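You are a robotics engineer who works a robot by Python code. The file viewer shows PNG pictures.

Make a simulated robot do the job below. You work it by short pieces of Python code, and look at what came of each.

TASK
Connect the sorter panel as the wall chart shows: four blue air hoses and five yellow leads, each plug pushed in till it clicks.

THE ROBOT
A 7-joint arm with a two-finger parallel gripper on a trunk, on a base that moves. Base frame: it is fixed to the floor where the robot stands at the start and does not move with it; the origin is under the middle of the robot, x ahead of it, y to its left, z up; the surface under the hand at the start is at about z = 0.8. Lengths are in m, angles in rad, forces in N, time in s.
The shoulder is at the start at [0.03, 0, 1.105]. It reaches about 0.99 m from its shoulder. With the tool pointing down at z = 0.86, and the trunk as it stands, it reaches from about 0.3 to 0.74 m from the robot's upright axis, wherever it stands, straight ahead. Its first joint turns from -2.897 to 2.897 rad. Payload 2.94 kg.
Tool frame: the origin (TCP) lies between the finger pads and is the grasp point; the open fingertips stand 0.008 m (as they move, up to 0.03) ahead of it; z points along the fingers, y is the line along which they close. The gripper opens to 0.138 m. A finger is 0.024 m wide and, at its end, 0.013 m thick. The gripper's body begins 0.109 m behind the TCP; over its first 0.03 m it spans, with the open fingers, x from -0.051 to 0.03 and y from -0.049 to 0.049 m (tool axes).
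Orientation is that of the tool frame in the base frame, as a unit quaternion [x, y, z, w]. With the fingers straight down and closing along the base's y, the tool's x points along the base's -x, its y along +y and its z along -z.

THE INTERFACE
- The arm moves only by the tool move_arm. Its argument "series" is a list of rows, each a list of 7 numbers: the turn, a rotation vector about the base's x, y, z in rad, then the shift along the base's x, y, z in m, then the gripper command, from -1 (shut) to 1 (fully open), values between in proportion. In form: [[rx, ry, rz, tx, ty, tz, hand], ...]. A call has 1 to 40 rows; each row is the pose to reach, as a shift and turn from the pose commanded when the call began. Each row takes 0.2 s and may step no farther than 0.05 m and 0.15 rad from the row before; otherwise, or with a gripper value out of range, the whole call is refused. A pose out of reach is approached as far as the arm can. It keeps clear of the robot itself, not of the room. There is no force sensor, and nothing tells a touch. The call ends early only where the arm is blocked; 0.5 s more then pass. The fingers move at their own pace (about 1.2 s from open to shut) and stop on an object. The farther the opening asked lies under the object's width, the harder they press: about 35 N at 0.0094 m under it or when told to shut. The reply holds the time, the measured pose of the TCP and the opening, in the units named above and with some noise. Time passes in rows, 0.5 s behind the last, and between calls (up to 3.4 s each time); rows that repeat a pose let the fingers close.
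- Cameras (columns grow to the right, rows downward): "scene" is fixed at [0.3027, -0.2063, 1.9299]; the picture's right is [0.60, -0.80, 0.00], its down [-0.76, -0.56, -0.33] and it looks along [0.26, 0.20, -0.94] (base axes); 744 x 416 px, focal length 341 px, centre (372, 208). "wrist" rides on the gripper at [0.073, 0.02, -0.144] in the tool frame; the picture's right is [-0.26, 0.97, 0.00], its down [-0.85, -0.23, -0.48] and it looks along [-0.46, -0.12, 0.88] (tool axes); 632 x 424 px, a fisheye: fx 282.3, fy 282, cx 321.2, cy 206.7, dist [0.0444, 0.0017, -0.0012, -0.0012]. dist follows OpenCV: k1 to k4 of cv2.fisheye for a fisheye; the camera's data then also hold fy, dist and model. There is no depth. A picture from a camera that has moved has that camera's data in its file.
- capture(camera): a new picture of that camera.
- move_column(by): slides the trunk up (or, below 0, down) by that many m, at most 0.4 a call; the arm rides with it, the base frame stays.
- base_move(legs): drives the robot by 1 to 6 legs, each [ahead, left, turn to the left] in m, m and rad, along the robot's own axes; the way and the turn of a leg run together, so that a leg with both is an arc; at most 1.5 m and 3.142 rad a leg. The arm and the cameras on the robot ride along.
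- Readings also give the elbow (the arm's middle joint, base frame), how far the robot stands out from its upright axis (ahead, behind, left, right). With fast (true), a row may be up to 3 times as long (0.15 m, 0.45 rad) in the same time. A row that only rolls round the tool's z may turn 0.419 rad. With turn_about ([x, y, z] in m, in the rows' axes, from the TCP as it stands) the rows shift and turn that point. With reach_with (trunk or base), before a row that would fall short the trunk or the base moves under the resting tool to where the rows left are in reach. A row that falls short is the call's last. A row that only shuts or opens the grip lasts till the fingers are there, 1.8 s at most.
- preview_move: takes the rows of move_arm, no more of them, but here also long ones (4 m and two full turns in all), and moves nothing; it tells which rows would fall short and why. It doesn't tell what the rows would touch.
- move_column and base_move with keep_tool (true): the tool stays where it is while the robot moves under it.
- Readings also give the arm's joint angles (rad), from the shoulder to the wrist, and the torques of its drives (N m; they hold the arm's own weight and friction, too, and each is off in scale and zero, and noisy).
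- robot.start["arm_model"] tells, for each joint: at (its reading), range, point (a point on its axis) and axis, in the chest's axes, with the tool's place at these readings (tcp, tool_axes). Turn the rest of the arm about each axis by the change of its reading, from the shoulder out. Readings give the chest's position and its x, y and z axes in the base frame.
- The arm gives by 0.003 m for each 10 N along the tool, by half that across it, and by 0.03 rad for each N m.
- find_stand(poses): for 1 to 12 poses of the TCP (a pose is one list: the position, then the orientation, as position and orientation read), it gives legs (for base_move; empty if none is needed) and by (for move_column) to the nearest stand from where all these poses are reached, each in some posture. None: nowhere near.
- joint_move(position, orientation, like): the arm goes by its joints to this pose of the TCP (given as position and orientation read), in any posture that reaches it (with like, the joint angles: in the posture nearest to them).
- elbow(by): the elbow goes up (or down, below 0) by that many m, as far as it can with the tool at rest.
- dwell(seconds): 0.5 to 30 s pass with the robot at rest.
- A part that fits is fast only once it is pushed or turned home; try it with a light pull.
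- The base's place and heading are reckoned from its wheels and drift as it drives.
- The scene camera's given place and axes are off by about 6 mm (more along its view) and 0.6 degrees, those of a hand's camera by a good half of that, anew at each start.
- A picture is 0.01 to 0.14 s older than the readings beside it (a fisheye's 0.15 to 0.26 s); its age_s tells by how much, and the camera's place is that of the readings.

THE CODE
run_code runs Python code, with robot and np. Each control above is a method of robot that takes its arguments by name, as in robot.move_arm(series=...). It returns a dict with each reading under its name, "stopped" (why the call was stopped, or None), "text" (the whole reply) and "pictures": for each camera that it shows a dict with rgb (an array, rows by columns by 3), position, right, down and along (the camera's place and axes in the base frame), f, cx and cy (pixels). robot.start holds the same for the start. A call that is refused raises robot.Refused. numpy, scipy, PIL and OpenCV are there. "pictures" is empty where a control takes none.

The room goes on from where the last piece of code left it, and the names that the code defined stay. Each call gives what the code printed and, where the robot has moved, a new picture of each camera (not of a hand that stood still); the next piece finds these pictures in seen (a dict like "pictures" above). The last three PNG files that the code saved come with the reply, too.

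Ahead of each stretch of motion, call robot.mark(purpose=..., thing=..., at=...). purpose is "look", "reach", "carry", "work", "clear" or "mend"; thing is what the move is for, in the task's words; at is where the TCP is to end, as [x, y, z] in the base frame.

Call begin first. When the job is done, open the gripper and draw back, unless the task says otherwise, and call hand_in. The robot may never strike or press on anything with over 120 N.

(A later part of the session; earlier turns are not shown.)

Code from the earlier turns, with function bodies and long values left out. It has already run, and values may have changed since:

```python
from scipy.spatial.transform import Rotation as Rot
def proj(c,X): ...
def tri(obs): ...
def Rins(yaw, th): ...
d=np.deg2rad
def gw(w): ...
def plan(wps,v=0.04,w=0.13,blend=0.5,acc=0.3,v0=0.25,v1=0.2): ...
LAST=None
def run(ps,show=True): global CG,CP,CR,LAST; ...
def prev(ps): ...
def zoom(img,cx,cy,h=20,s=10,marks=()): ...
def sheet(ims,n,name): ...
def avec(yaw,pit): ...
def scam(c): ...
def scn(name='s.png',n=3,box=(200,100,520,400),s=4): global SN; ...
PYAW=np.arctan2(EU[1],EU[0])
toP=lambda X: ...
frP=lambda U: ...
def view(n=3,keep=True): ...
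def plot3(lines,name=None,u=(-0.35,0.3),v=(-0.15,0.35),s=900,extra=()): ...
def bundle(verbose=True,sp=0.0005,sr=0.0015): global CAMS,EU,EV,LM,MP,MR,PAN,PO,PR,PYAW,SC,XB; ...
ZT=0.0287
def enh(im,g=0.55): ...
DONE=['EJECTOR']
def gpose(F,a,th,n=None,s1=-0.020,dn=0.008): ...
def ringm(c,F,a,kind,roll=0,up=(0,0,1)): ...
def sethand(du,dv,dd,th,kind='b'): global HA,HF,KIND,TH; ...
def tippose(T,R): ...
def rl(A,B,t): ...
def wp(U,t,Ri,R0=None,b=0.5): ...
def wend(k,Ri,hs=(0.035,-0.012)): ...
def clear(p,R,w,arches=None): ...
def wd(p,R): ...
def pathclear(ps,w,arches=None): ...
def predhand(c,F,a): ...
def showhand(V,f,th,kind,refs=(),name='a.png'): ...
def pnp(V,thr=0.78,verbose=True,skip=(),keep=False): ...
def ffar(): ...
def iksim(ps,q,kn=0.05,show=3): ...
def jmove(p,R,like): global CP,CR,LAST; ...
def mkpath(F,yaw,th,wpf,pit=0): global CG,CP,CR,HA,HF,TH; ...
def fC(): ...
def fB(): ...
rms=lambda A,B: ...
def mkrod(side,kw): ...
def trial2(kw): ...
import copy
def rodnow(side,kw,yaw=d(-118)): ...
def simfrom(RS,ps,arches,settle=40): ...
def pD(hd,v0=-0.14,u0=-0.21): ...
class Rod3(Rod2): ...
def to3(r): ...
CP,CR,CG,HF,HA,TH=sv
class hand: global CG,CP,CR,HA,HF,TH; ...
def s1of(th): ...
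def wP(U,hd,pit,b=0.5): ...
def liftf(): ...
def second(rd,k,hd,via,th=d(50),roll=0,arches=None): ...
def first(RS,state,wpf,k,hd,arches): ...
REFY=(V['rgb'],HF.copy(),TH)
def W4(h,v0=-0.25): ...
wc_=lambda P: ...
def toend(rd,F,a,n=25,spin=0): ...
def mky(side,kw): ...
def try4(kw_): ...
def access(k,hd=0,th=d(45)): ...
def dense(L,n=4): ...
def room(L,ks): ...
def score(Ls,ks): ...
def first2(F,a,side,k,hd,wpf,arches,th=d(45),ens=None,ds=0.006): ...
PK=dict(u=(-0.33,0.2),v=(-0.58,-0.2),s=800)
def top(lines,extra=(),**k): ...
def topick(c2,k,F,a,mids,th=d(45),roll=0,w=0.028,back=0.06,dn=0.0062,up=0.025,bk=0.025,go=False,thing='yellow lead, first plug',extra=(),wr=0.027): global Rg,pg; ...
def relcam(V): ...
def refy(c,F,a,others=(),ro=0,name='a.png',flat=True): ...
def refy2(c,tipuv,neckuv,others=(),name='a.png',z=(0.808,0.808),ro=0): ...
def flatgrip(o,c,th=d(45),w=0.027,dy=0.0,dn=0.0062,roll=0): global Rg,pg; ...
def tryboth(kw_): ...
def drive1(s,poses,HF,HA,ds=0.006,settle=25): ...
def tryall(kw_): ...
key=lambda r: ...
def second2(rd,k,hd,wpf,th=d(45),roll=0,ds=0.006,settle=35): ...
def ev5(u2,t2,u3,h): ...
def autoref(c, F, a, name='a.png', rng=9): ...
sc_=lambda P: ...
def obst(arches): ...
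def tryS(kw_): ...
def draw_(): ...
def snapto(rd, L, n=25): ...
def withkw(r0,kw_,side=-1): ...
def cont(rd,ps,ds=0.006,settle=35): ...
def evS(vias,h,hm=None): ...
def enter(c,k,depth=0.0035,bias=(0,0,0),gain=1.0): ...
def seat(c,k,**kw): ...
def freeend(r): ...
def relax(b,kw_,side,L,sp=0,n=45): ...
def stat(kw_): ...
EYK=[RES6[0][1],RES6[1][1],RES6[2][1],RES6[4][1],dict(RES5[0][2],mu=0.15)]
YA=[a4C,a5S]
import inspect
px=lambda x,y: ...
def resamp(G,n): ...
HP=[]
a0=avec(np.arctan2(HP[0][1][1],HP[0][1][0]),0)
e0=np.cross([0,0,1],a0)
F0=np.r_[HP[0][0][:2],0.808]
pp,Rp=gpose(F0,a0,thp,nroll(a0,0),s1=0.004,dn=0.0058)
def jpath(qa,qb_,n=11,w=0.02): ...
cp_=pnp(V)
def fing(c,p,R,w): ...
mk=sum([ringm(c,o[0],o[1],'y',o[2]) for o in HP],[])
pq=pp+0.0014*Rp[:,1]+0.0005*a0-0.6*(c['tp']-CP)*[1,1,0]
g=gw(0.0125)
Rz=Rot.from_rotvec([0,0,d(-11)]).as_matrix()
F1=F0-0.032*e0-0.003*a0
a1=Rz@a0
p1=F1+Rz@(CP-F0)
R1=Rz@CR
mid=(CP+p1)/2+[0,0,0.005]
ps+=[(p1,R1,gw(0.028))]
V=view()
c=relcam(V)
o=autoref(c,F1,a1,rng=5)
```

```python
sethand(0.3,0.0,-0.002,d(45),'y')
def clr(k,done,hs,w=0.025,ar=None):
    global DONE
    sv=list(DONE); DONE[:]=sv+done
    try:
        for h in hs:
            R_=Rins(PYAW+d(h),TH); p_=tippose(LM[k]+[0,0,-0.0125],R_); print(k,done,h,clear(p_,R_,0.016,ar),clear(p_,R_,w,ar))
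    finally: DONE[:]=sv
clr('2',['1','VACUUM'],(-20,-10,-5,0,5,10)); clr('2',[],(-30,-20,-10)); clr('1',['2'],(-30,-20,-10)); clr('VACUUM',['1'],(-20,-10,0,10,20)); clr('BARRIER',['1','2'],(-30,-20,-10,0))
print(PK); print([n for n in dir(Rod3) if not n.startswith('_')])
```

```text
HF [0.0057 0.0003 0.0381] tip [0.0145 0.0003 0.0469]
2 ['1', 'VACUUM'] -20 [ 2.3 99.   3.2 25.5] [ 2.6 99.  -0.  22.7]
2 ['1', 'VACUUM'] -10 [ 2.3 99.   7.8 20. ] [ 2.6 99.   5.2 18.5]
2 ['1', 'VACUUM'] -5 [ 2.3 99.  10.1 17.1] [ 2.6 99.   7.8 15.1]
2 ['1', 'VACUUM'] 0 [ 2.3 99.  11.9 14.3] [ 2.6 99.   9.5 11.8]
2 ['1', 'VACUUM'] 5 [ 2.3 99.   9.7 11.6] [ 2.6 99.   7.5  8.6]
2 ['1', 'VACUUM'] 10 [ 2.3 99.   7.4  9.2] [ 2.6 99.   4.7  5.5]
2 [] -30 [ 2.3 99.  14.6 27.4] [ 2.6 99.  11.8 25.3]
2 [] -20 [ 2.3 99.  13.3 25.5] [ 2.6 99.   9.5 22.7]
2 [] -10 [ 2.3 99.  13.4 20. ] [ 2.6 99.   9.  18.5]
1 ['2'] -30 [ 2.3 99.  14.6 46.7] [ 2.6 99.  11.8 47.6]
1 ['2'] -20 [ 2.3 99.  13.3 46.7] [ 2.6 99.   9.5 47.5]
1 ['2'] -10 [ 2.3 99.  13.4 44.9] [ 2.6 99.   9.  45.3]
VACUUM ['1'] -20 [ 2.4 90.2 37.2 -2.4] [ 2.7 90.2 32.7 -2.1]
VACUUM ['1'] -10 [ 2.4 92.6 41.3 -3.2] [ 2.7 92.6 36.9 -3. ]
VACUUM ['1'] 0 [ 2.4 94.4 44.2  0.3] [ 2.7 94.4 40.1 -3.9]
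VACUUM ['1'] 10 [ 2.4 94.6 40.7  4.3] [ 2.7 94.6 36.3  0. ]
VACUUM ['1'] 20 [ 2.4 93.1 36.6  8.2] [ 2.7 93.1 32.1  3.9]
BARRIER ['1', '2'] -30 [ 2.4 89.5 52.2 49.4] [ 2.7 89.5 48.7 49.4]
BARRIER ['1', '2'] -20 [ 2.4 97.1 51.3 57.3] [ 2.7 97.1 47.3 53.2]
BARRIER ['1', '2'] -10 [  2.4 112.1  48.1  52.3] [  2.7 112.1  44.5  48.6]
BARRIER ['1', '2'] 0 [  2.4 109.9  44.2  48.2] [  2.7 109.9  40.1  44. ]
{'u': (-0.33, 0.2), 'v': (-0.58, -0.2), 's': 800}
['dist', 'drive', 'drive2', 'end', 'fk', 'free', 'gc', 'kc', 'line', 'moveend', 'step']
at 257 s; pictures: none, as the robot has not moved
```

```python
import time
PK=dict(u=(-0.36,0.2),v=(-0.45,0.3),s=520)
ag=avec(np.arctan2(o[1][1],o[1][0]),0); Fg=np.r_[o[0][:2],0.808]
pgs,Rgs=gpose(Fg,ag,d(45),s1=s1of(d(45)),dn=0.0062)
def topl(lines,**k):
    k=dict(PK,**k); return plot3(lines,extra=YA,**k)
HY=[]
t0=time.time()
with hand(pgs,Rgs,Fg,d(45)):
    U=toP(CP+CR@(HF+0.0125*HA)); print(U)
    Rl=Rins(PYAW+d(10),TH)
    WL=[wp(U+[0,0.02,0.08],0.1,Rl),wp([-0.19,0.11,1.04],0.6,Rl),wp([-0.19,0.16,1.19],1,Rl)]
    psL=plan(WL,v=0.045,w=0.14); print(len(psL)); ps=[(CP,CR,-1)]+psL
    for side in (1,-1):
        for kw_ in EYK:
            rd=mky(side,kw_); rd.caps,rd.capr=obst(YA); rd.drive(ps,HF,HA,settle=20,ds=0.008); HY.append(rd); print(side,toP(rd.line()[-1]).round(3))
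    HFs,HAs=HF.copy(),HA.copy()
print(time.time()-t0)
plot3([r.line() for r in HY],'a.png',u=(-0.36,0.1),v=(-0.15,0.35),s=900)
iksim([(pgs,Rgs,0)]+psL,LAST['joint angles'],kn=0);
```

```text
[-0.1652 -0.0814  0.808 ]
19
1 [-0.174  0.198  0.862]
1 [-0.155  0.199  0.85 ]
1 [-0.168  0.2    0.871]
1 [-0.154  0.205  0.853]
1 [-0.168  0.212  0.862]
-1 [-0.129  0.165  0.86 ]
-1 [-0.134  0.176  0.849]
-1 [-0.131  0.167  0.868]
-1 [-0.13   0.158  0.852]
-1 [-0.124  0.188  0.859]
14.43277883529663
[[-1.48  1.33 -1.11  1.71  0.5   1.17 -1.29  0.  ]
 [-1.52  1.2  -1.23  1.74  0.51  1.23 -1.23  0.  ]
 [-1.62  1.06 -1.42  1.74  0.6   1.3  -1.01  0.  ]
 [-1.76  0.99 -1.59  1.73  0.71  1.32 -0.73  0.  ]
 [-1.9   0.99 -1.79  1.74  0.81  1.29 -0.45  0.  ]
 [-2.03  1.06 -1.99  1.76  0.89  1.24 -0.16  0.  ]
 [-2.07  1.14 -2.12  1.75  0.93  1.21  0.07  0.  ]]
[-2.08  1.15 -2.13  1.75  0.94  1.21  0.09  0.  ]
at 257 s; pictures: a.png
```

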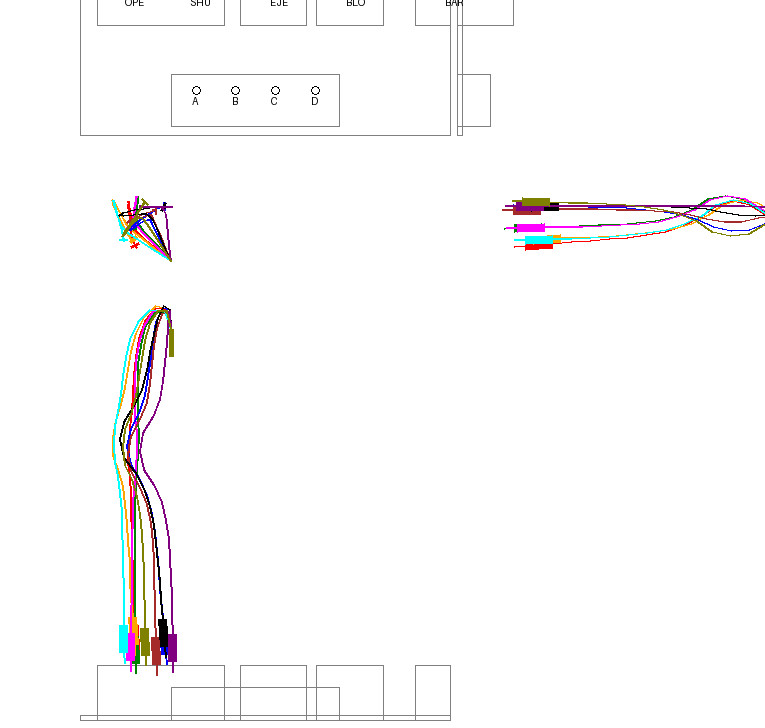

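```python
def lift_wps(U,Rl,fr=0.7,z=1.19): return [wp(U+[0,0.02,0.08],0.1,Rl),wp([-0.19,0.10,1.04],fr*0.62,Rl),wp([-0.20,0.14,z],fr,Rl)]
HY=[]
with hand(pgs,Rgs,Fg,d(45)):
    Rl=Rins(PYAW+d(0),TH); WL=lift_wps(U,Rl); psL=plan(WL,v=0.045,w=0.14); print(len(psL)); ps=[(CP,CR,-1)]+psL; print('axis at top',psL[-1][1]@HA,'tool z',psL[-1][1][:,2])
    for side in (1,-1):
        for kw_ in EYK:
            rd=mky(side,kw_); rd.caps,rd.capr=obst(YA); rd.drive(ps,HF,HA,settle=20,ds=0.008); HY.append(rd); print(side,toP(rd.line()[-1]).round(3))
Q=iksim([(pgs,Rgs,0)]+psL,LAST['joint angles'],kn=0); qtop=Q[-1][:7]
def landing(rds,k,hd,wpf,top=None):
    global CP,CR,CG
    out=[]; top=top or psL[-1]
    with hand(pgs,Rgs,Fg,d(45)):
        CP,CR,CG=top; Ri=Rins(PYAW+d(hd),TH); ps=[(CP,CR,-1)]+plan(wpf(Ri)+wend(k,Ri),v=0.04)
        for rd in rds:
            rd=copy.deepcopy(rd); rd.drive(ps,HF,HA,settle=20,ds=0.008); out.append(rd)
    return out,ps
sv=(CP.copy(),CR.copy(),CG)
A1=lambda Ri:[wp([-0.26,-0.10,1.17],0.55,Ri),wp([-0.22,-0.21,1.05],0.85,Ri),wp([-0.06,-0.25,0.92],1,Ri)]
A2=lambda Ri:[wp([-0.26,-0.13,1.17],0.55,Ri),wp([-0.22,-0.25,1.05],0.85,Ri),wp([-0.06,-0.285,0.92],1,Ri)]
r1,ps1=landing(HY,'1',-10,A1); r2,ps2=landing(HY,'2',-15,A2); print(np.abs(sv[0]-CP).max())
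iksim(ps1,qtop,kn=0); print([wd(p,R) for p,R,_ in ps1][::2])
sheet([topl([r.line() for r in rr]) for rr in (r1[:5],r1[5:],r2[:5],r2[5:])],2,'a.png')
```

```text
15
axis at top [-0.3138 -0.3845 -0.8682] tool z [ 0.4214 -0.1727 -0.8903]
1 [-0.18   0.202  0.842]
1 [-0.165  0.205  0.828]
1 [-0.173  0.204  0.849]
1 [-0.165  0.211  0.83 ]
1 [-0.171  0.214  0.838]
-1 [-0.136  0.203  0.841]
-1 [-0.149  0.204  0.827]
-1 [-0.137  0.199  0.846]
-1 [-0.154  0.212  0.829]
-1 [-0.145  0.218  0.836]
[[-1.48  1.33 -1.11  1.71  0.5   1.17 -1.29  0.  ]
 [-1.52  1.21 -1.24  1.73  0.5   1.24 -1.22  0.  ]
 [-1.61  1.08 -1.43  1.63  0.57  1.4  -0.95  0.  ]
 [-1.69  1.01 -1.6   1.49  0.65  1.51 -0.62  0.  ]
 [-1.78  0.96 -1.8   1.39  0.7   1.57 -0.31  0.  ]
 [-1.81  0.95 -1.91  1.33  0.72  1.59 -0.16  0.  ]]
[-1.81  0.95 -1.91  1.33  0.72  1.59 -0.16  0.  ]
0.0
[[-1.81  0.95 -1.91  1.33  0.72  1.59 -0.16  0.  ]
 [-1.99  0.98 -2.07  1.61  0.69  1.49 -0.19  0.  ]
 [-2.21  1.07 -2.34  2.    0.64  1.35 -0.25  0.  ]
 [-2.32  1.16 -2.54  2.35  0.61  1.16 -0.3   0.  ]
 [-2.32  1.06 -2.52  2.57  0.73  0.76 -0.4  47.55]
 [-2.33  0.48 -2.35  2.57  0.97  0.07 -0.59 95.76]
 [-2.45 -0.26 -2.4   2.56  0.82 -0.56 -0.59  0.  ]
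 [-2.53 -0.63 -2.44  2.43  0.73 -0.82 -0.61  0.  ]]
[-2.53 -0.66 -2.45  2.43  0.71 -0.84 -0.6   0.  ]
[0.601, 0.572, 0.508, 0.441, 0.372, 0.299, 0.239, 0.214, 0.229, 0.27, 0.309, 0.312]
at 257 s; pictures: a.png
```

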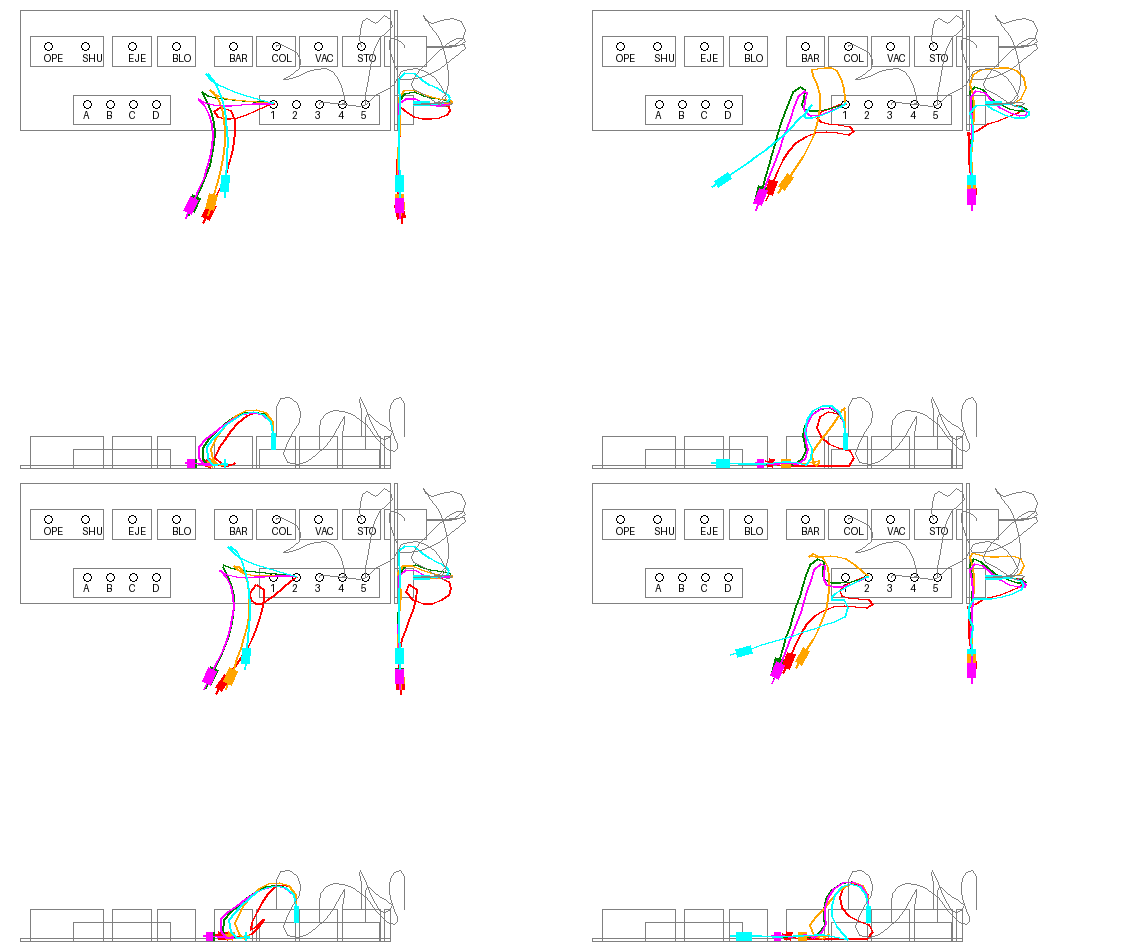

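```python
def lift_wps(U): return [wP(U+[0,0.015,0.08],95,-8),wP([-0.19,0.10,1.04],75,-40),wP([-0.20,0.14,1.20],55,-60)]
HY=[]
with hand(pgs,Rgs,Fg,d(45)):
    WL=lift_wps(U); psL=plan(WL,v=0.045,w=0.14); print(len(psL)); ps=[(CP,CR,-1)]+psL; print('axis at top',psL[-1][1]@HA,'tool z',psL[-1][1][:,2],wd(*psL[-1][:2]))
    for side in (1,-1):
        for kw_ in EYK:
            rd=mky(side,kw_); rd.caps,rd.capr=obst(YA); rd.drive(ps,HF,HA,settle=20,ds=0.008); HY.append(rd); print(side,toP(rd.line()[-1]).round(3))
Q=iksim([(pgs,Rgs,0)]+psL,LAST['joint angles'],kn=0); qtop=Q[-1][:7]
A1=lambda Ri:[wP([-0.25,-0.12,1.19],5,-48),wP([-0.21,-0.22,1.05],-5,-48),wP([-0.06,-0.25,0.92],-10,-80)]
A2=lambda Ri:[wP([-0.25,-0.15,1.19],5,-48),wP([-0.21,-0.26,1.05],-5,-48),wP([-0.06,-0.285,0.92],-12,-80)]
r1,ps1=landing(HY,'1',-10,A1); r2,ps2=landing(HY,'2',-15,A2)
iksim(ps1,qtop,kn=0); print([wd(p,R) for p,R,_ in ps1][::2])
sheet([topl([r.line() for r in rr]) for rr in (r1[:5],r1[5:],r2[:5],r2[5:])],2,'a.png')
```

```text
14
axis at top [-0.3575 -0.3496 -0.866 ] tool z [ 0.185   0.181  -0.9659] 0.597
1 [-0.177  0.213  0.851]
1 [-0.164  0.208  0.838]
1 [-0.174  0.211  0.857]
1 [-0.157  0.212  0.839]
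1 [-0.161  0.219  0.846]
-1 [-0.138  0.187  0.851]
-1 [-0.147  0.198  0.837]
-1 [-0.141  0.19   0.857]
-1 [-0.148  0.204  0.839]
-1 [-0.139  0.204  0.846]
[[-1.48  1.33 -1.11  1.71  0.5   1.17 -1.29  0.  ]
 [-1.48  1.17 -1.21  1.72  0.49  1.25 -1.32  0.  ]
 [-1.48  0.94 -1.32  1.6   0.57  1.46 -1.2   0.  ]
 [-1.52  0.77 -1.44  1.46  0.71  1.57 -0.96  0.  ]
 [-1.66  0.64 -1.63  1.38  0.77  1.6  -0.67  0.  ]]
[-1.7   0.62 -1.69  1.35  0.79  1.6  -0.59  0.  ]
[[-1.7   0.62 -1.69  1.35  0.79  1.6  -0.59  0.  ]
 [-1.81  0.62 -1.86  1.48  0.73  1.63 -0.5   0.  ]
 [-1.88  0.66 -2.12  1.67  0.64  1.7  -0.39  0.  ]
 [-1.81  0.68 -2.24  1.88  0.55  1.65 -0.37  0.  ]
 [-1.67  0.64 -2.15  2.1   0.56  1.36 -0.42  0.  ]
 [-1.56  0.57 -1.94  2.32  0.77  0.82 -0.51  0.  ]
 [-0.35  0.19 -0.4   2.47  0.8  -0.19 -0.49  0.  ]
 [-0.14  0.51 -0.11  2.43  0.44 -0.58 -0.05  0.  ]]
[-0.13  0.53 -0.11  2.43  0.43 -0.6  -0.04  0.  ]
[0.597, 0.584, 0.555, 0.527, 0.494, 0.455, 0.413, 0.369, 0.323, 0.3, 0.309, 0.312]
at 257 s; pictures: a.png
```

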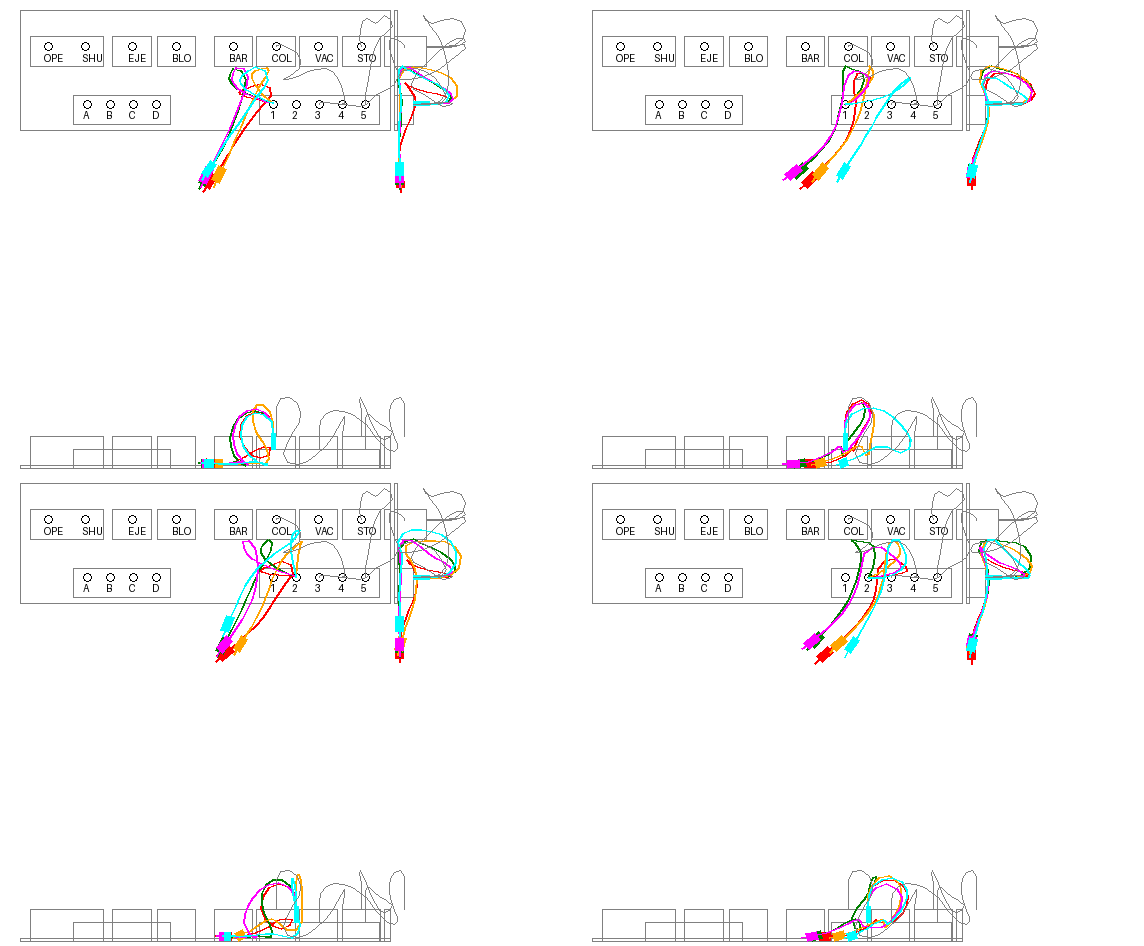

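```python
w=0.028; pg,Rg=pgs+0.0003*Rgs[:,1],Rgs; pgc=pg-0.6*(c['tp']-CP)*[1,1,0.5]; g=gw(w)
Rm=rl(CR,Rg,0.6)
ps=plan([(0.4*CP+0.6*pgc+[0,0,0.014],Rm,g),(pgc+[0,0,0.010],Rg,g),(pgc,Rg,g)],v=0.025,w=0.13); pathclear(ps,w); print(np.array([clear(p,R,w)[0] for p,R,_ in ps]),prev(ps))
robot.mark(purpose='reach',thing='yellow lead on top, first plug',at=pg.tolist())
ps+=[(pgc,Rg,-1.0)]; run(ps); V=view(); c=pnp(V)
if 'ob' not in c or len(c['ob'])<3: c=relcam(V)
f,th_=predhand(c,Fg,ag); showhand(V,f,th_,'y',[REFY],name='a.png')
```

```text
min clear [finger-box, body-box, plugs, cables] [  2.2  73.  128.5 132.5] at [8 8 8 2] of 9 max reach 0.518
[ 3.5  5.1  7.8 11.  13.  13.3 11.7  6.4  2.2] every row is in reach
rows 10 t 259.7 stopped None pos [0.405, 0.1508, 0.8303] err mm [ 0.3 -0.2 -0.2] rot mrad [-3.2 -0.5  1. ] w 0.0159
   q [-1.485, 1.333, -1.119, 1.712, 0.506, 1.173, -1.29] tau [1.2, -15.72, -9.87, 0.11, -1.13, 0.47, 0.17]
pnp ['1', '2', 'BARRIER', "'C", "'D", "'1"] [-1.6  0.1 -1.3 -1.7  0.1  0.2] rms 0.27 sd [0.38 0.24 0.44]
F in tool [ 0.0061 -0.0007  0.0386] theta 44.8 ay 0.001
du,dv [-0.3 -0.7] dd -1.6
at 260 s; pictures: scene, wrist, a.png
```

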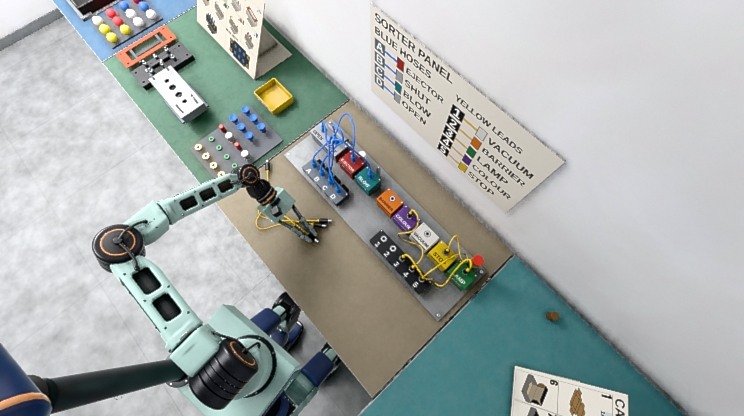

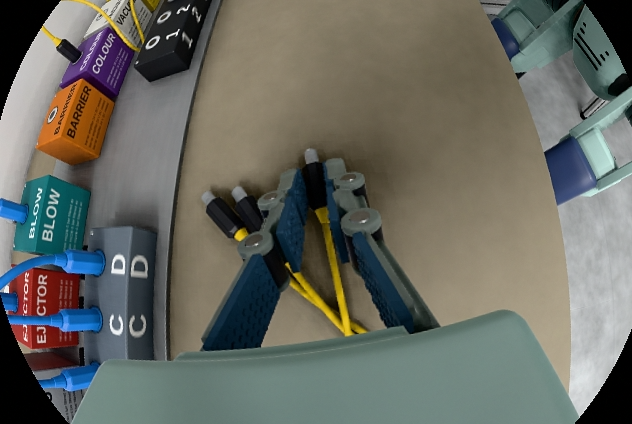

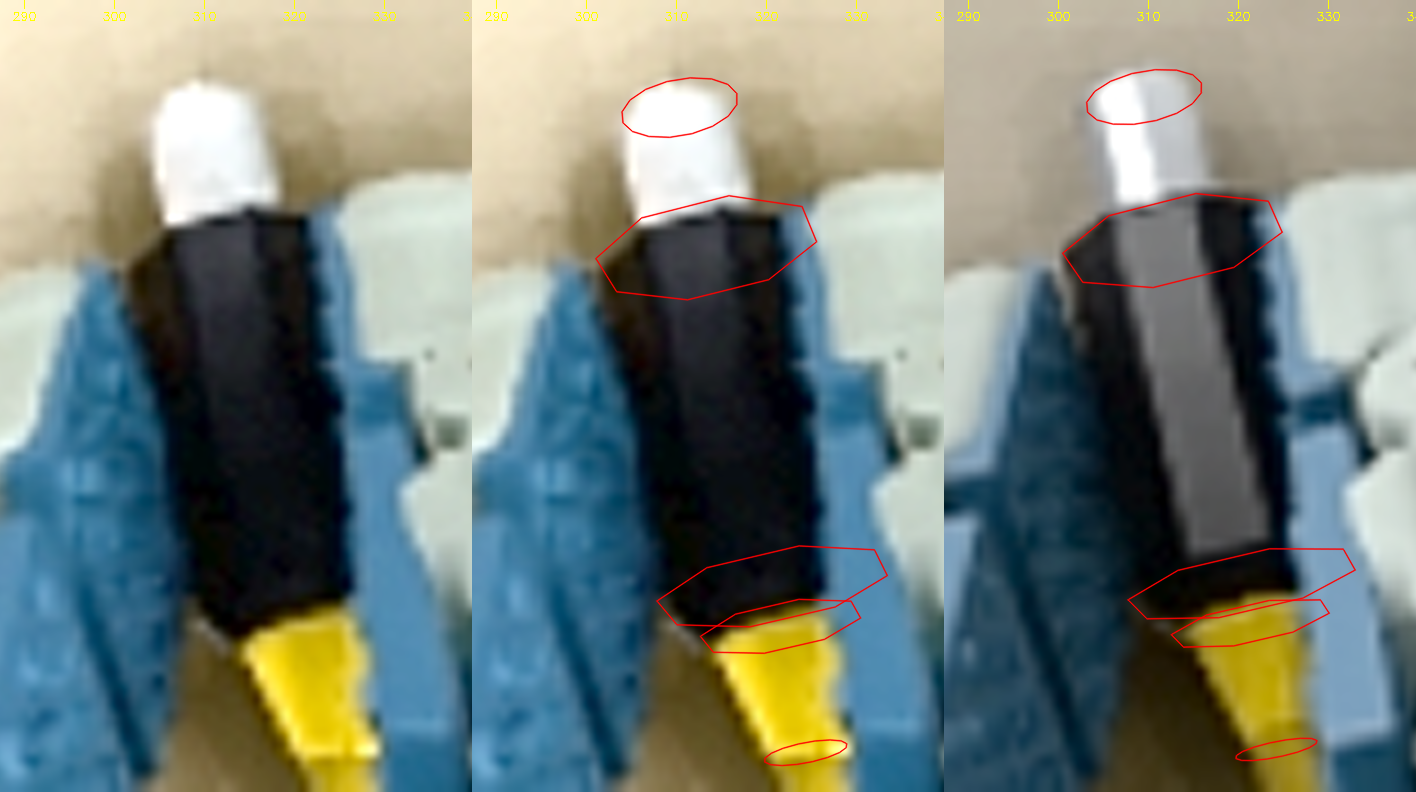

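```python
sethand(-0.3,-0.1,-0.0018,d(45),'y')
U=toP(CP+CR@(HF+0.0125*HA)); WL=[wP(U+[0,0.015,0.08],95,-8),wP([-0.185,0.10,1.03],80,-40),wP([-0.19,0.14,1.20],65,-60)]
psL=plan(WL,v=0.034,w=0.13,acc=0.22); print(len(psL),prev(psL)); iksim(psL,LAST['joint angles'],kn=0,show=5)
robot.mark(purpose='carry',thing='yellow lead on top: lift it out of the other lead',at=psL[-1][0].tolist())
run(psL); V=view(); scn(box=(180,90,380,270),s=7,n=2)
```

```text
HF [ 0.0058 -0.0001  0.0383] tip [ 0.0146 -0.0001  0.0471]
18 every row is in reach
[[-1.48  1.31 -1.13  1.72  0.5   1.18 -1.3   0.  ]
 [-1.48  1.03 -1.28  1.67  0.53  1.36 -1.3   0.  ]
 [-1.5   0.78 -1.4   1.49  0.69  1.54 -1.08  0.  ]
 [-1.61  0.6  -1.58  1.35  0.77  1.6  -0.8   0.  ]]
[-1.63  0.58 -1.6   1.32  0.78  1.61 -0.76  0.  ]
rows 18 t 263.8 stopped None pos [0.422, 0.3298, 1.2478] err mm [ 0.1 -0.1 -1.5] rot mrad [-2.4  1.3  2. ] w 0.0159
   q [-1.618, 0.571, -1.583, 1.314, 0.766, 1.606, -0.75] tau [1.53, -10.31, -6.2, -5.16, 0.36, -0.17, 0.09]
at 267 s; pictures: scene, wrist, s.png
```

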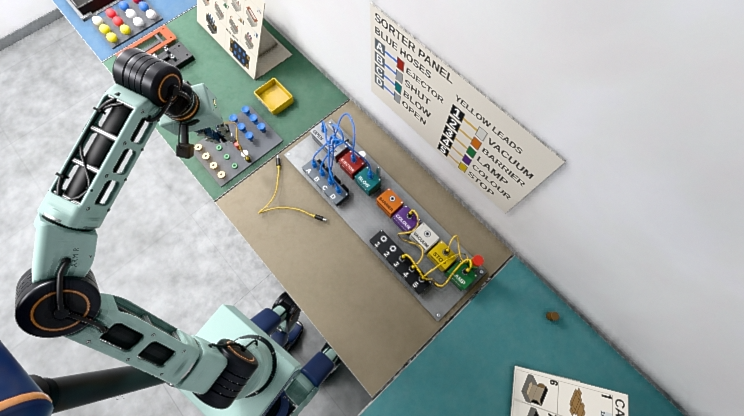

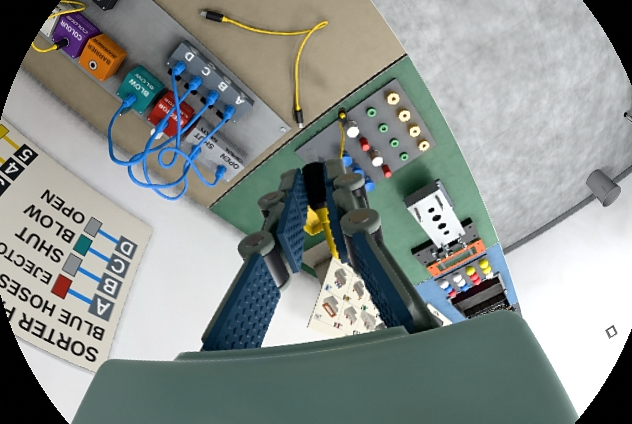

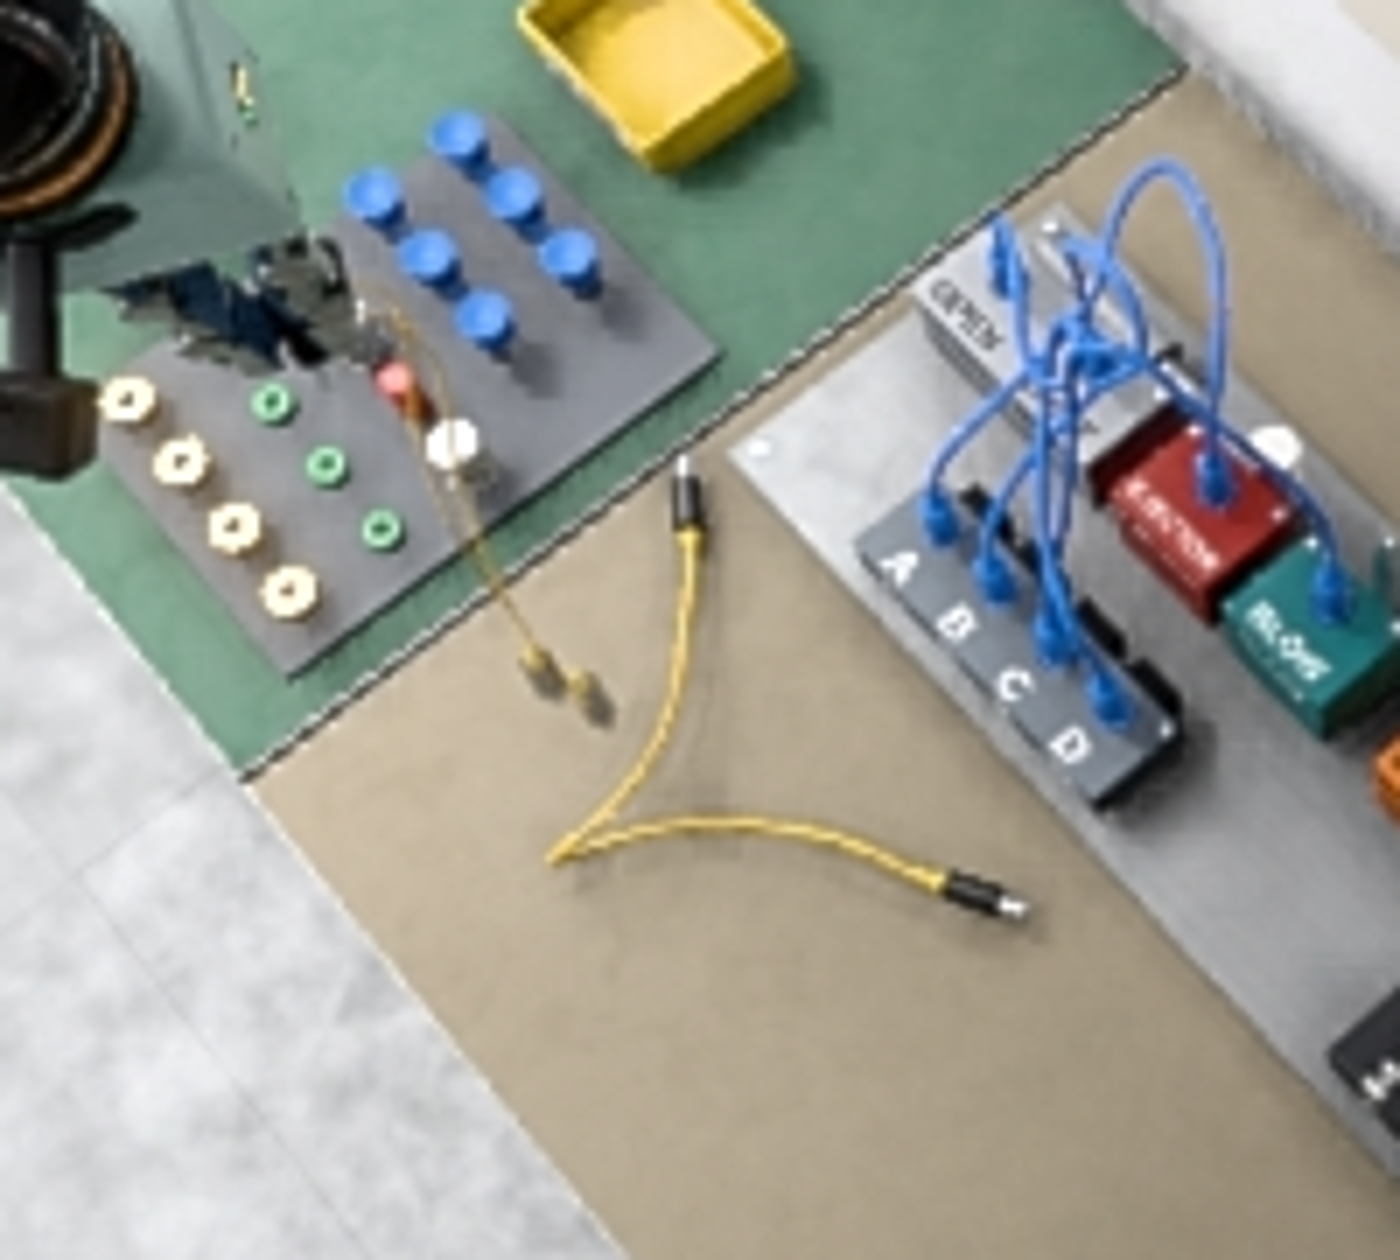

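```python
S0=scam(seen['scene']['rgb']) if False else SN
X,e=tri([(SN,(245.5,156.5)),(relcam(V),(343,117))]); print(toP(X),e)
fr=[]
for i in range(6):
    r=robot.capture(camera='scene'); fr.append(r['pictures']['scene']['rgb']); print(r['t'],end=' ')
sheet([zoom(f,255,160,h=55,s=4) for f in fr]+[zoom(robot.start['pictures']['scene']['rgb'],230,150,h=55,s=4),zoom(fr[-1],230,150,h=55,s=4)],4,'a.png')
```

```text
[-0.167   0.2701  0.9135] [array([-0.3,  1.6]), array([-0.8,  2.9])]
Traceback (most recent call last):
  File "code205", line 5, in <module>
    r=robot.capture(camera='scene'); fr.append(r['pictures']['scene']['rgb']); print(r['t'],end=' ')
                                                                                     ~^^^^^
KeyError: 't'
at 271 s; pictures: none, as the robot has not moved
```

```python
fr=[];fw=[]
for i in range(6):
    r=robot.capture(camera='scene'); fr.append(r['pictures']['scene']['rgb'])
    r=robot.capture(camera='wrist'); fw.append(r['pictures']['wrist']['rgb'])
print(r['text'][:300])
sheet([zoom(f,255,160,h=55,s=4) for f in fr]+[zoom(robot.start['pictures']['scene']['rgb'],230,150,h=55,s=4),zoom(fr[-1],230,150,h=55,s=4)]+[zoom(f,320,110,h=55,s=4) for f in fw[:4]],4,'a.png')
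```

```text
taken
at 280 s; pictures: a.png
```

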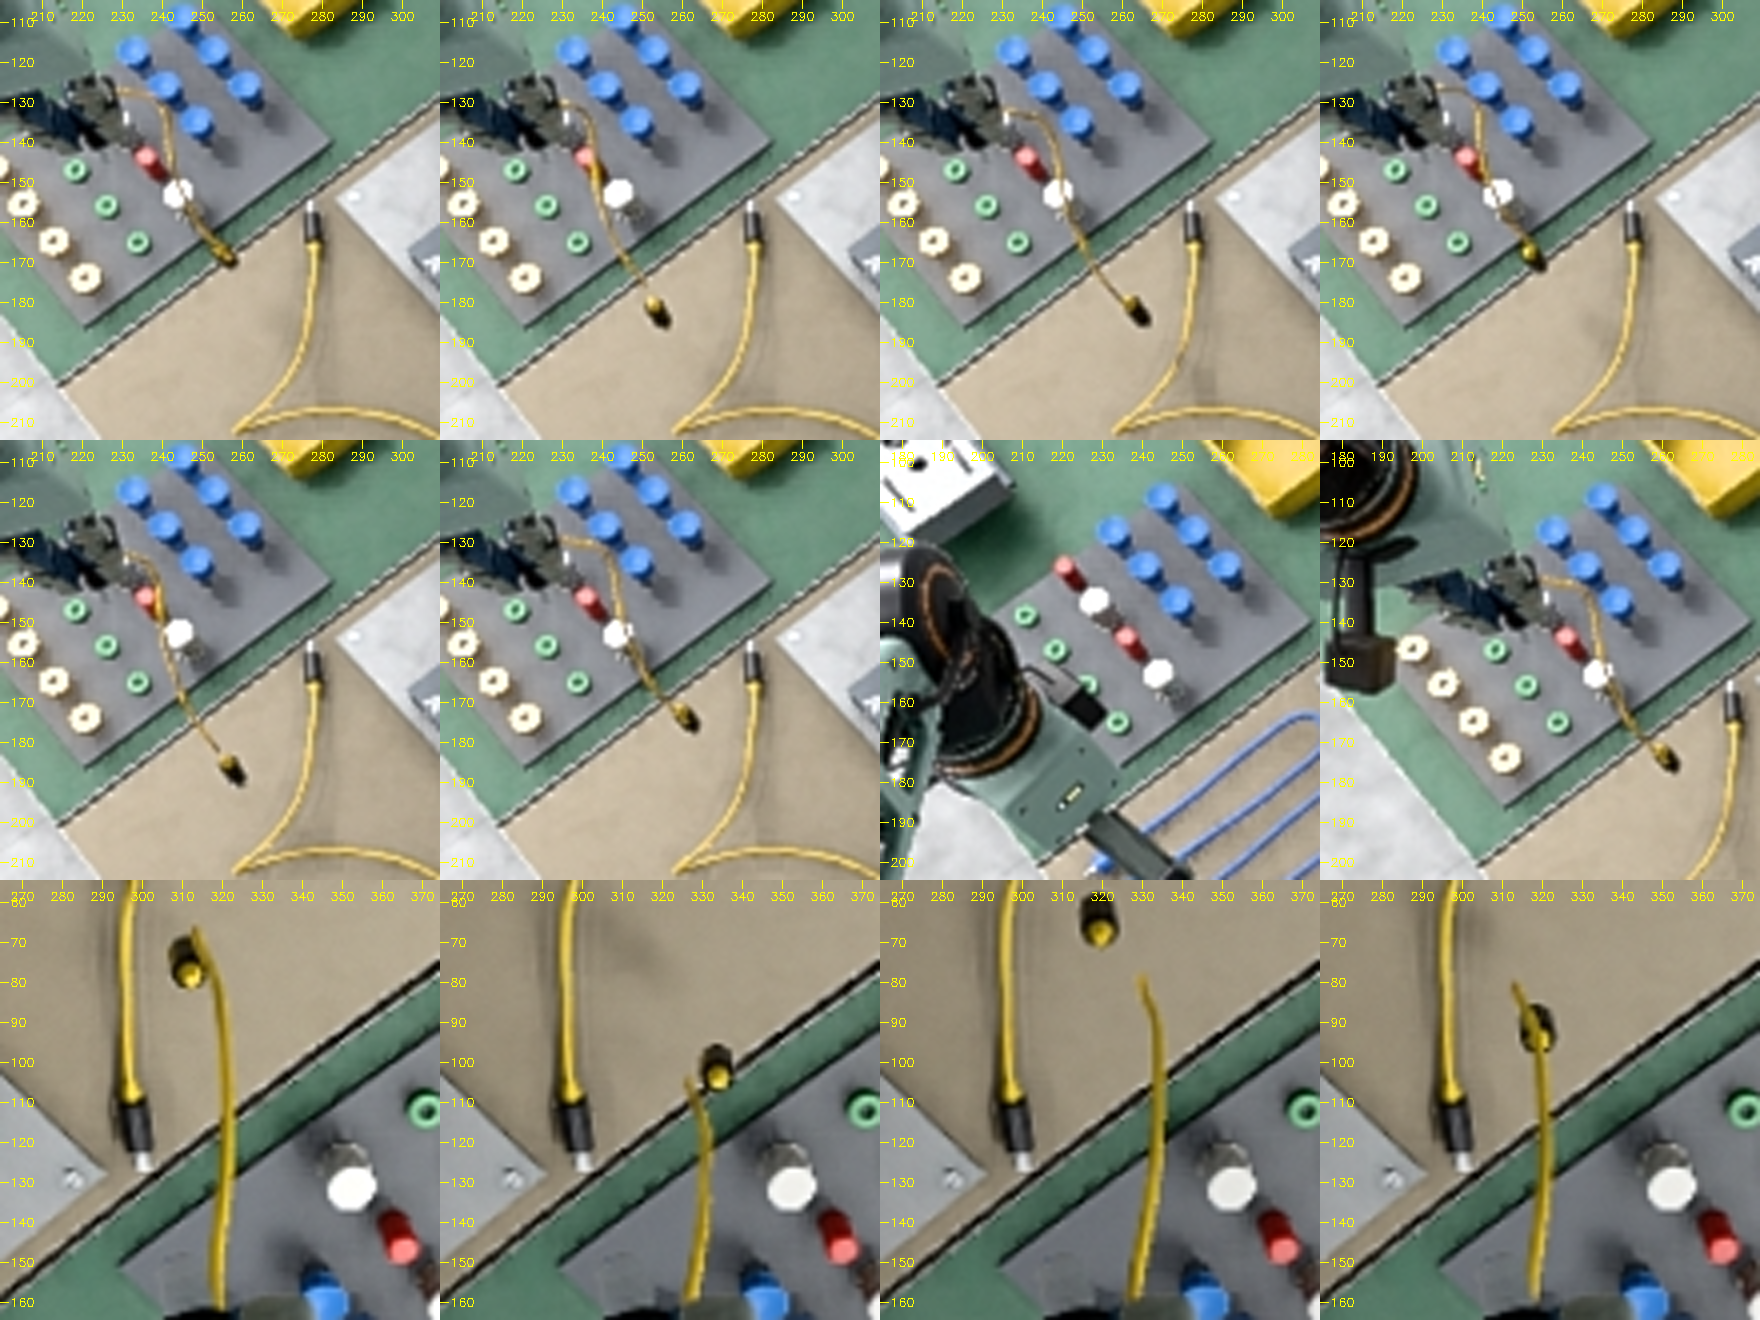

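```python
cT=relcam(V); X,e=tri([(SN,(258.5,178)),(cT,(320,83))]); print('body centre',toP(X),e)
HY=[]; psU=[(pgs,Rgs,-1)]+psL
for side in (1,-1):
    for kw_ in EYK[:4]:
        rd=mky(side,kw_); rd.caps,rd.capr=obst(YA); rd.drive(psU,HF,HA,settle=30,ds=0.012); HY.append(rd); print(side,toP(rd.line()[-2]-0.015*rd.free()[1]).round(3))
def landing(rds,k,hd,wpf,ds=0.009):
    out=[]; Ri=Rins(PYAW+d(hd),TH); ps=[(CP,CR,-1)]+plan(wpf(Ri)+wend(k,Ri),v=0.04)
    for rd in rds:
        rd=copy.deepcopy(rd); rd.drive(ps,HF,HA,settle=20,ds=ds); out.append(rd)
    return out,ps
def wT(U,hd,pit,tilt,b=0.5):
    p,R,g,b=wP(U,hd,pit,b); R=Rot.from_rotvec(d(-tilt)*avec(PYAW,0)).as_matrix()@R; return (tippose(frP(U),R),R,g,b)
print(wT([0,0,1],0,-90,30)[1]@HA, wT([0,0,1],0,-90,30)[1][:,2])
OPT={'a':lambda Ri:[wP([-0.24,-0.14,1.17],50,-52),wP([-0.20,-0.25,1.04],35,-55),wP([-0.06,-0.27,0.92],5,-80)],
 'b':lambda Ri:[wP([-0.24,-0.14,1.17],30,-52),wP([-0.21,-0.28,1.04],25,-55),wP([-0.06,-0.30,0.94],5,-80)],
 'c':lambda Ri:[wP([-0.24,-0.14,1.17],65,-52),wP([-0.20,-0.25,1.04],55,-55),wP([-0.06,-0.27,0.92],20,-75)]}
RES={}; ims=[]
for n_,f_ in OPT.items():
    RES[n_]=landing(HY,'1',-5,f_); Q=iksim(RES[n_][1],LAST['joint angles'],kn=0,show=0); print(n_,Q.min(0).round(2),Q.max(0).round(2),Q[-1].round(2),min(wd(p,R) for p,R,_ in RES[n_][1]))
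    ims+=[topl([r.line() for r in rr])[:300] for rr in (RES[n_][0][:4],RES[n_][0][4:])]
sheet(ims+[zoom(fr[-1],250,155,h=50,s=3,marks=[proj(SN,r.line()) for r in HY[:4]]),zoom(fr[-1],250,155,h=50,s=3,marks=[proj(SN,r.line()) for r in HY[4:]])][:0],2,'a.png')
sheet([zoom(fr[-1],250,155,h=50,s=6,marks=[proj(SN,r.line()) for r in HY[:4]]),zoom(fr[-1],250,155,h=50,s=6,marks=[proj(SN,r.line()) for r in HY[4:]])],2,'b.png')
```

```text
body centre [-0.1757  0.2012  0.8801] [array([ 0.1, -0.1]), array([ 0.1, -0.3])]
1 [-0.178  0.217  0.878]
1 [-0.166  0.214  0.864]
1 [-0.174  0.217  0.884]
1 [-0.16   0.217  0.866]
-1 [-0.139  0.199  0.878]
-1 [-0.148  0.206  0.864]
-1 [-0.141  0.202  0.884]
-1 [-0.148  0.211  0.867]
[-0.0923 -0.4914 -0.866 ] [ 0.6297 -0.478  -0.6124]
a [-2.45 -0.68 -2.42  1.32  0.49 -0.81 -1.11  0.  ] [-1.63  0.57 -1.59  2.49  0.77  1.6  -0.63  0.  ] [-2.45 -0.68 -2.42  2.45  0.59 -0.81 -0.63  0.  ] 0.293
b [-2.2  -0.88 -2.4   1.32  0.49 -0.97 -1.25  0.  ] [-1.63  0.61 -1.59  2.48  1.05  1.6  -0.71  0.  ] [-2.2  -0.88 -2.13  2.45  0.68 -0.97 -0.92  0.  ] 0.295
c [-2.34 -0.74 -2.4   1.32  0.45 -0.86 -1.38  0.  ] [-1.63  0.57 -1.59  2.47  0.77  1.6  -0.74  0.  ] [-2.34 -0.74 -2.31  2.45  0.63 -0.86 -0.74  0.  ] 0.3
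at 280 s; pictures: a.png, b.png
```

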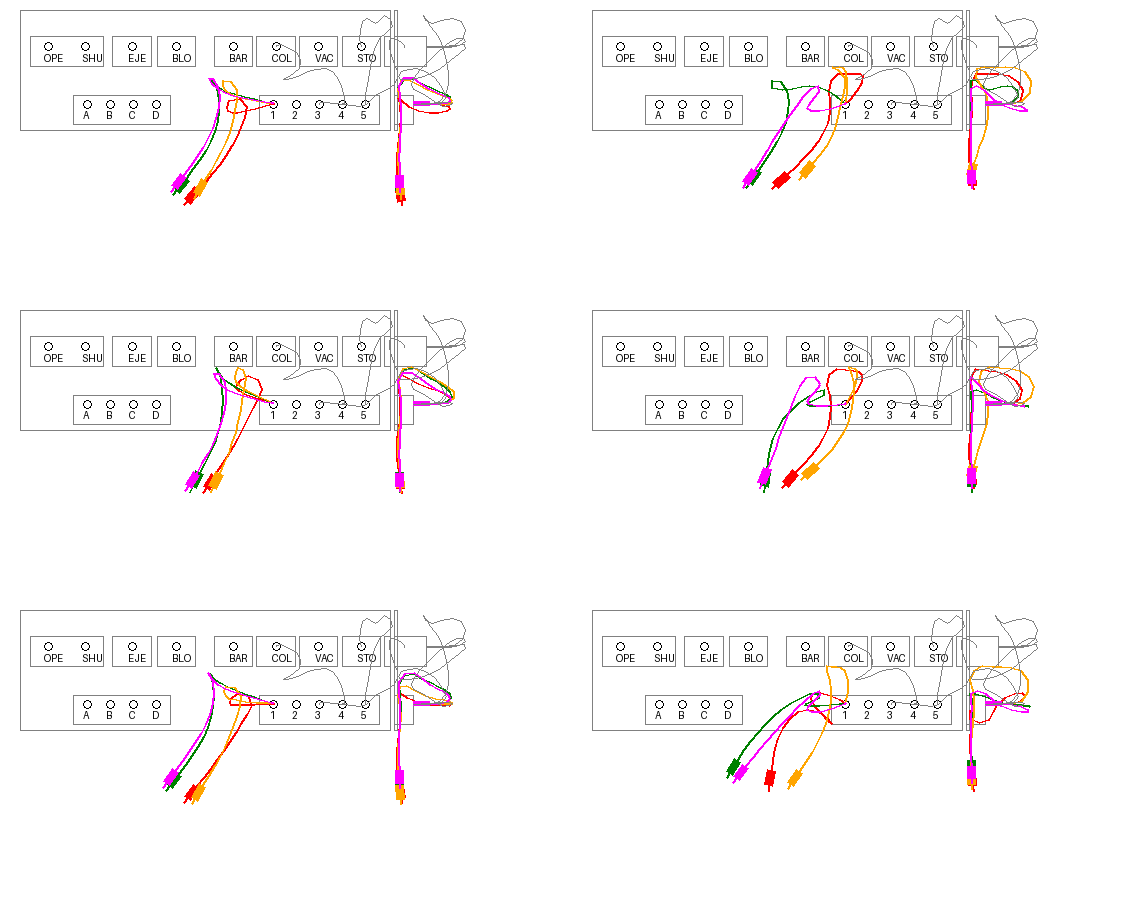

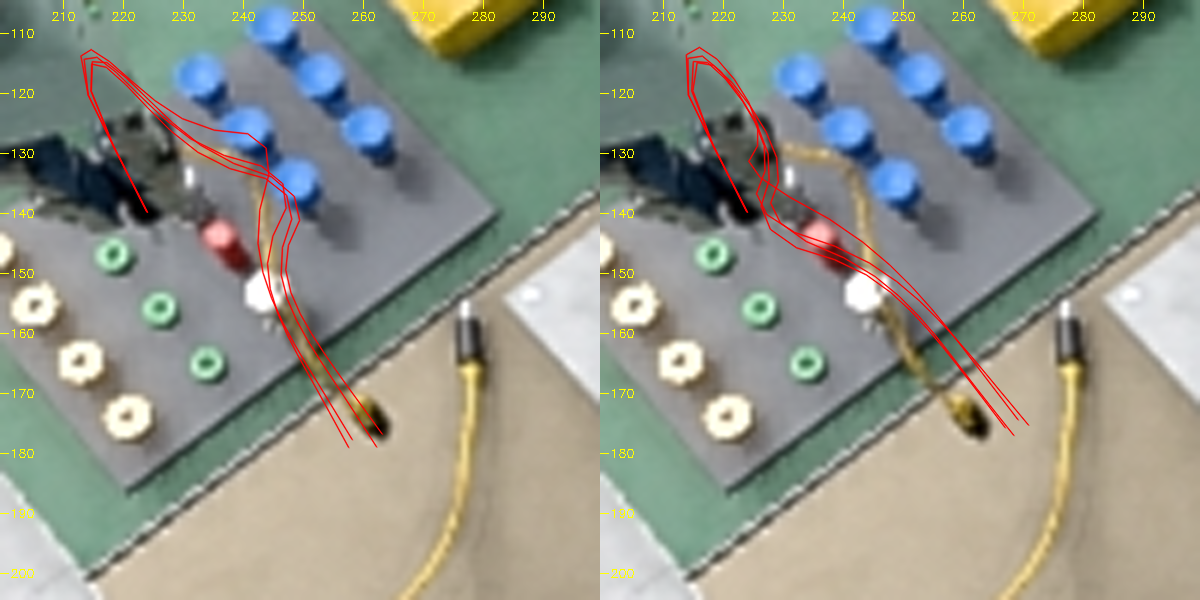

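```python
HY=HY[:4]
rng=np.random.default_rng(1); qn=np.array(LAST['joint angles']); C=[]; t0=time.time()
def mkf(x): return lambda Ri:[wT([x[0],x[1],1.17],x[2],x[3],x[4]),wT([x[5],x[6],1.03],x[7],x[8],x[9]),wT([-0.05,x[10],0.925],x[11],x[12],x[13])]
lo=np.array([-0.25,-0.17,10,-55,0,-0.21,-0.27,0,-55,0,-0.28,-15,-80,0]); hi=np.array([-0.21,-0.11,65,-30,20,-0.16,-0.21,45,-35,25,-0.24,15,-60,20])
Ri=Rins(PYAW+d(-10),TH)
while time.time()-t0<60:
    x=lo+(hi-lo)*rng.random(len(lo)); ps=plan(mkf(x)(Ri)+wend('1',Ri),v=0.05,w=0.2); Q=iksim(ps,qn,kn=0,show=0)
    C.append((Q[:,1].min(),Q[:,3].max(),Q[:,7].max(),len(ps),x,Q[-1]))
good=sorted([c_ for c_ in C if c_[0]>0.3 and c_[1]<2.53 and c_[2]<0.5],key=lambda c_:c_[3]); print(len(C),len(good))
for c_ in good[:12]: print(np.round(c_[:4],2),np.round(c_[4],2).tolist(),c_[5].round(2))
```

```text
276 134
[ 0.51  2.44  0.   17.  ] [-0.23, -0.13, 45.96, -44.22, 17.35, -0.18, -0.22, 15.38, -44.13, 4.91, -0.24, -7.7, -74.86, 1.46] [-1.07  1.09 -1.17  2.43  2.56  0.69 -1.63  0.  ]
[ 0.33  2.44  0.   17.  ] [-0.24, -0.12, 21.41, -40.96, 15.56, -0.16, -0.22, 6.1, -39.16, 16.88, -0.26, -14.23, -76.64, 14.99] [-0.22  0.54 -0.2   2.43  0.38 -0.58  0.04  0.  ]
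[ 0.56  2.44  0.05 17.  ] [-0.23, -0.11, 51.39, -43.5, 11.19, -0.19, -0.21, 17.37, -37.29, 16.4, -0.24, -4.36, -71.67, 7.39] [-1.06  1.06 -1.15  2.43  2.59  0.67 -1.68  0.  ]
[ 0.53  2.44  0.   17.  ] [-0.22, -0.13, 21.51, -35.18, 9.31, -0.17, -0.23, 6.8, -39.87, 14.53, -0.26, -2.41, -66.74, 1.27] [-1.04  1.03 -1.13  2.43  2.61  0.65 -1.73  0.  ]
[ 0.31  2.44  0.   17.  ] [-0.21, -0.12, 45.53, -41.93, 7.16, -0.19, -0.25, 7.74, -45.09, 16.53, -0.26, 7.13, -73.28, 0.0] [-0.98  0.93 -1.05  2.43  2.72  0.6  -1.91  0.  ]
[ 0.53  2.44  0.   17.  ] [-0.22, -0.13, 13.69, -40.02, 9.01, -0.19, -0.21, 4.77, -40.83, 5.11, -0.24, 0.01, -70.93, 4.97] [-1.04  1.03 -1.13  2.43  2.61  0.65 -1.73  0.  ]
[ 0.53  2.44  0.08 17.  ] [-0.23, -0.14, 50.62, -32.66, 1.84, -0.17, -0.22, 9.38, -49.1, 11.76, -0.26, -1.26, -68.53, 7.76] [-1.04  1.03 -1.13  2.43  2.61  0.65 -1.72  0.  ]
[ 0.52  2.44  0.01 17.  ] [-0.22, -0.15, 24.94, -35.15, 18.63, -0.16, -0.21, 5.61, -54.77, 18.69, -0.25, -10.53, -68.55, 12.88] [-1.    0.96 -1.07  2.43  2.68  0.61 -1.85  0.  ]
[ 0.4   2.44  0.   18.  ] [-0.24, -0.14, 17.37, -44.92, 4.07, -0.2, -0.22, 12.62, -45.3, 24.52, -0.24, 6.74, -69.18, 5.54] [-0.99  0.94 -1.06  2.43  2.7   0.6  -1.88  0.  ]
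[ 0.31  2.43  0.   18.  ] [-0.22, -0.12, 58.21, -43.2, 5.48, -0.21, -0.23, 32.4, -38.29, 7.05, -0.27, 4.18, -63.9, 19.27] [-0.04  0.53 -0.01  2.43  0.48 -0.62 -0.11  0.  ]
[ 0.34  2.44  0.   18.  ] [-0.21, -0.17, 16.5, -45.99, 1.87, -0.18, -0.25, 11.9, -49.23, 2.44, -0.25, 4.52, -67.87, 0.68] [-0.97  0.92 -1.04  2.43  2.73  0.59 -1.93  0.  ]
[ 0.51  2.43  0.34 18.  ] [-0.22, -0.11, 29.22, -36.12, 1.31, -0.2, -0.25, 24.76, -43.85, 12.47, -0.26, 2.27, -60.67, 9.16] [-1.02  1.   -1.1   2.43  2.64  0.63 -1.78  0.  ]
at 280 s; pictures: none, as the robot has not moved
```

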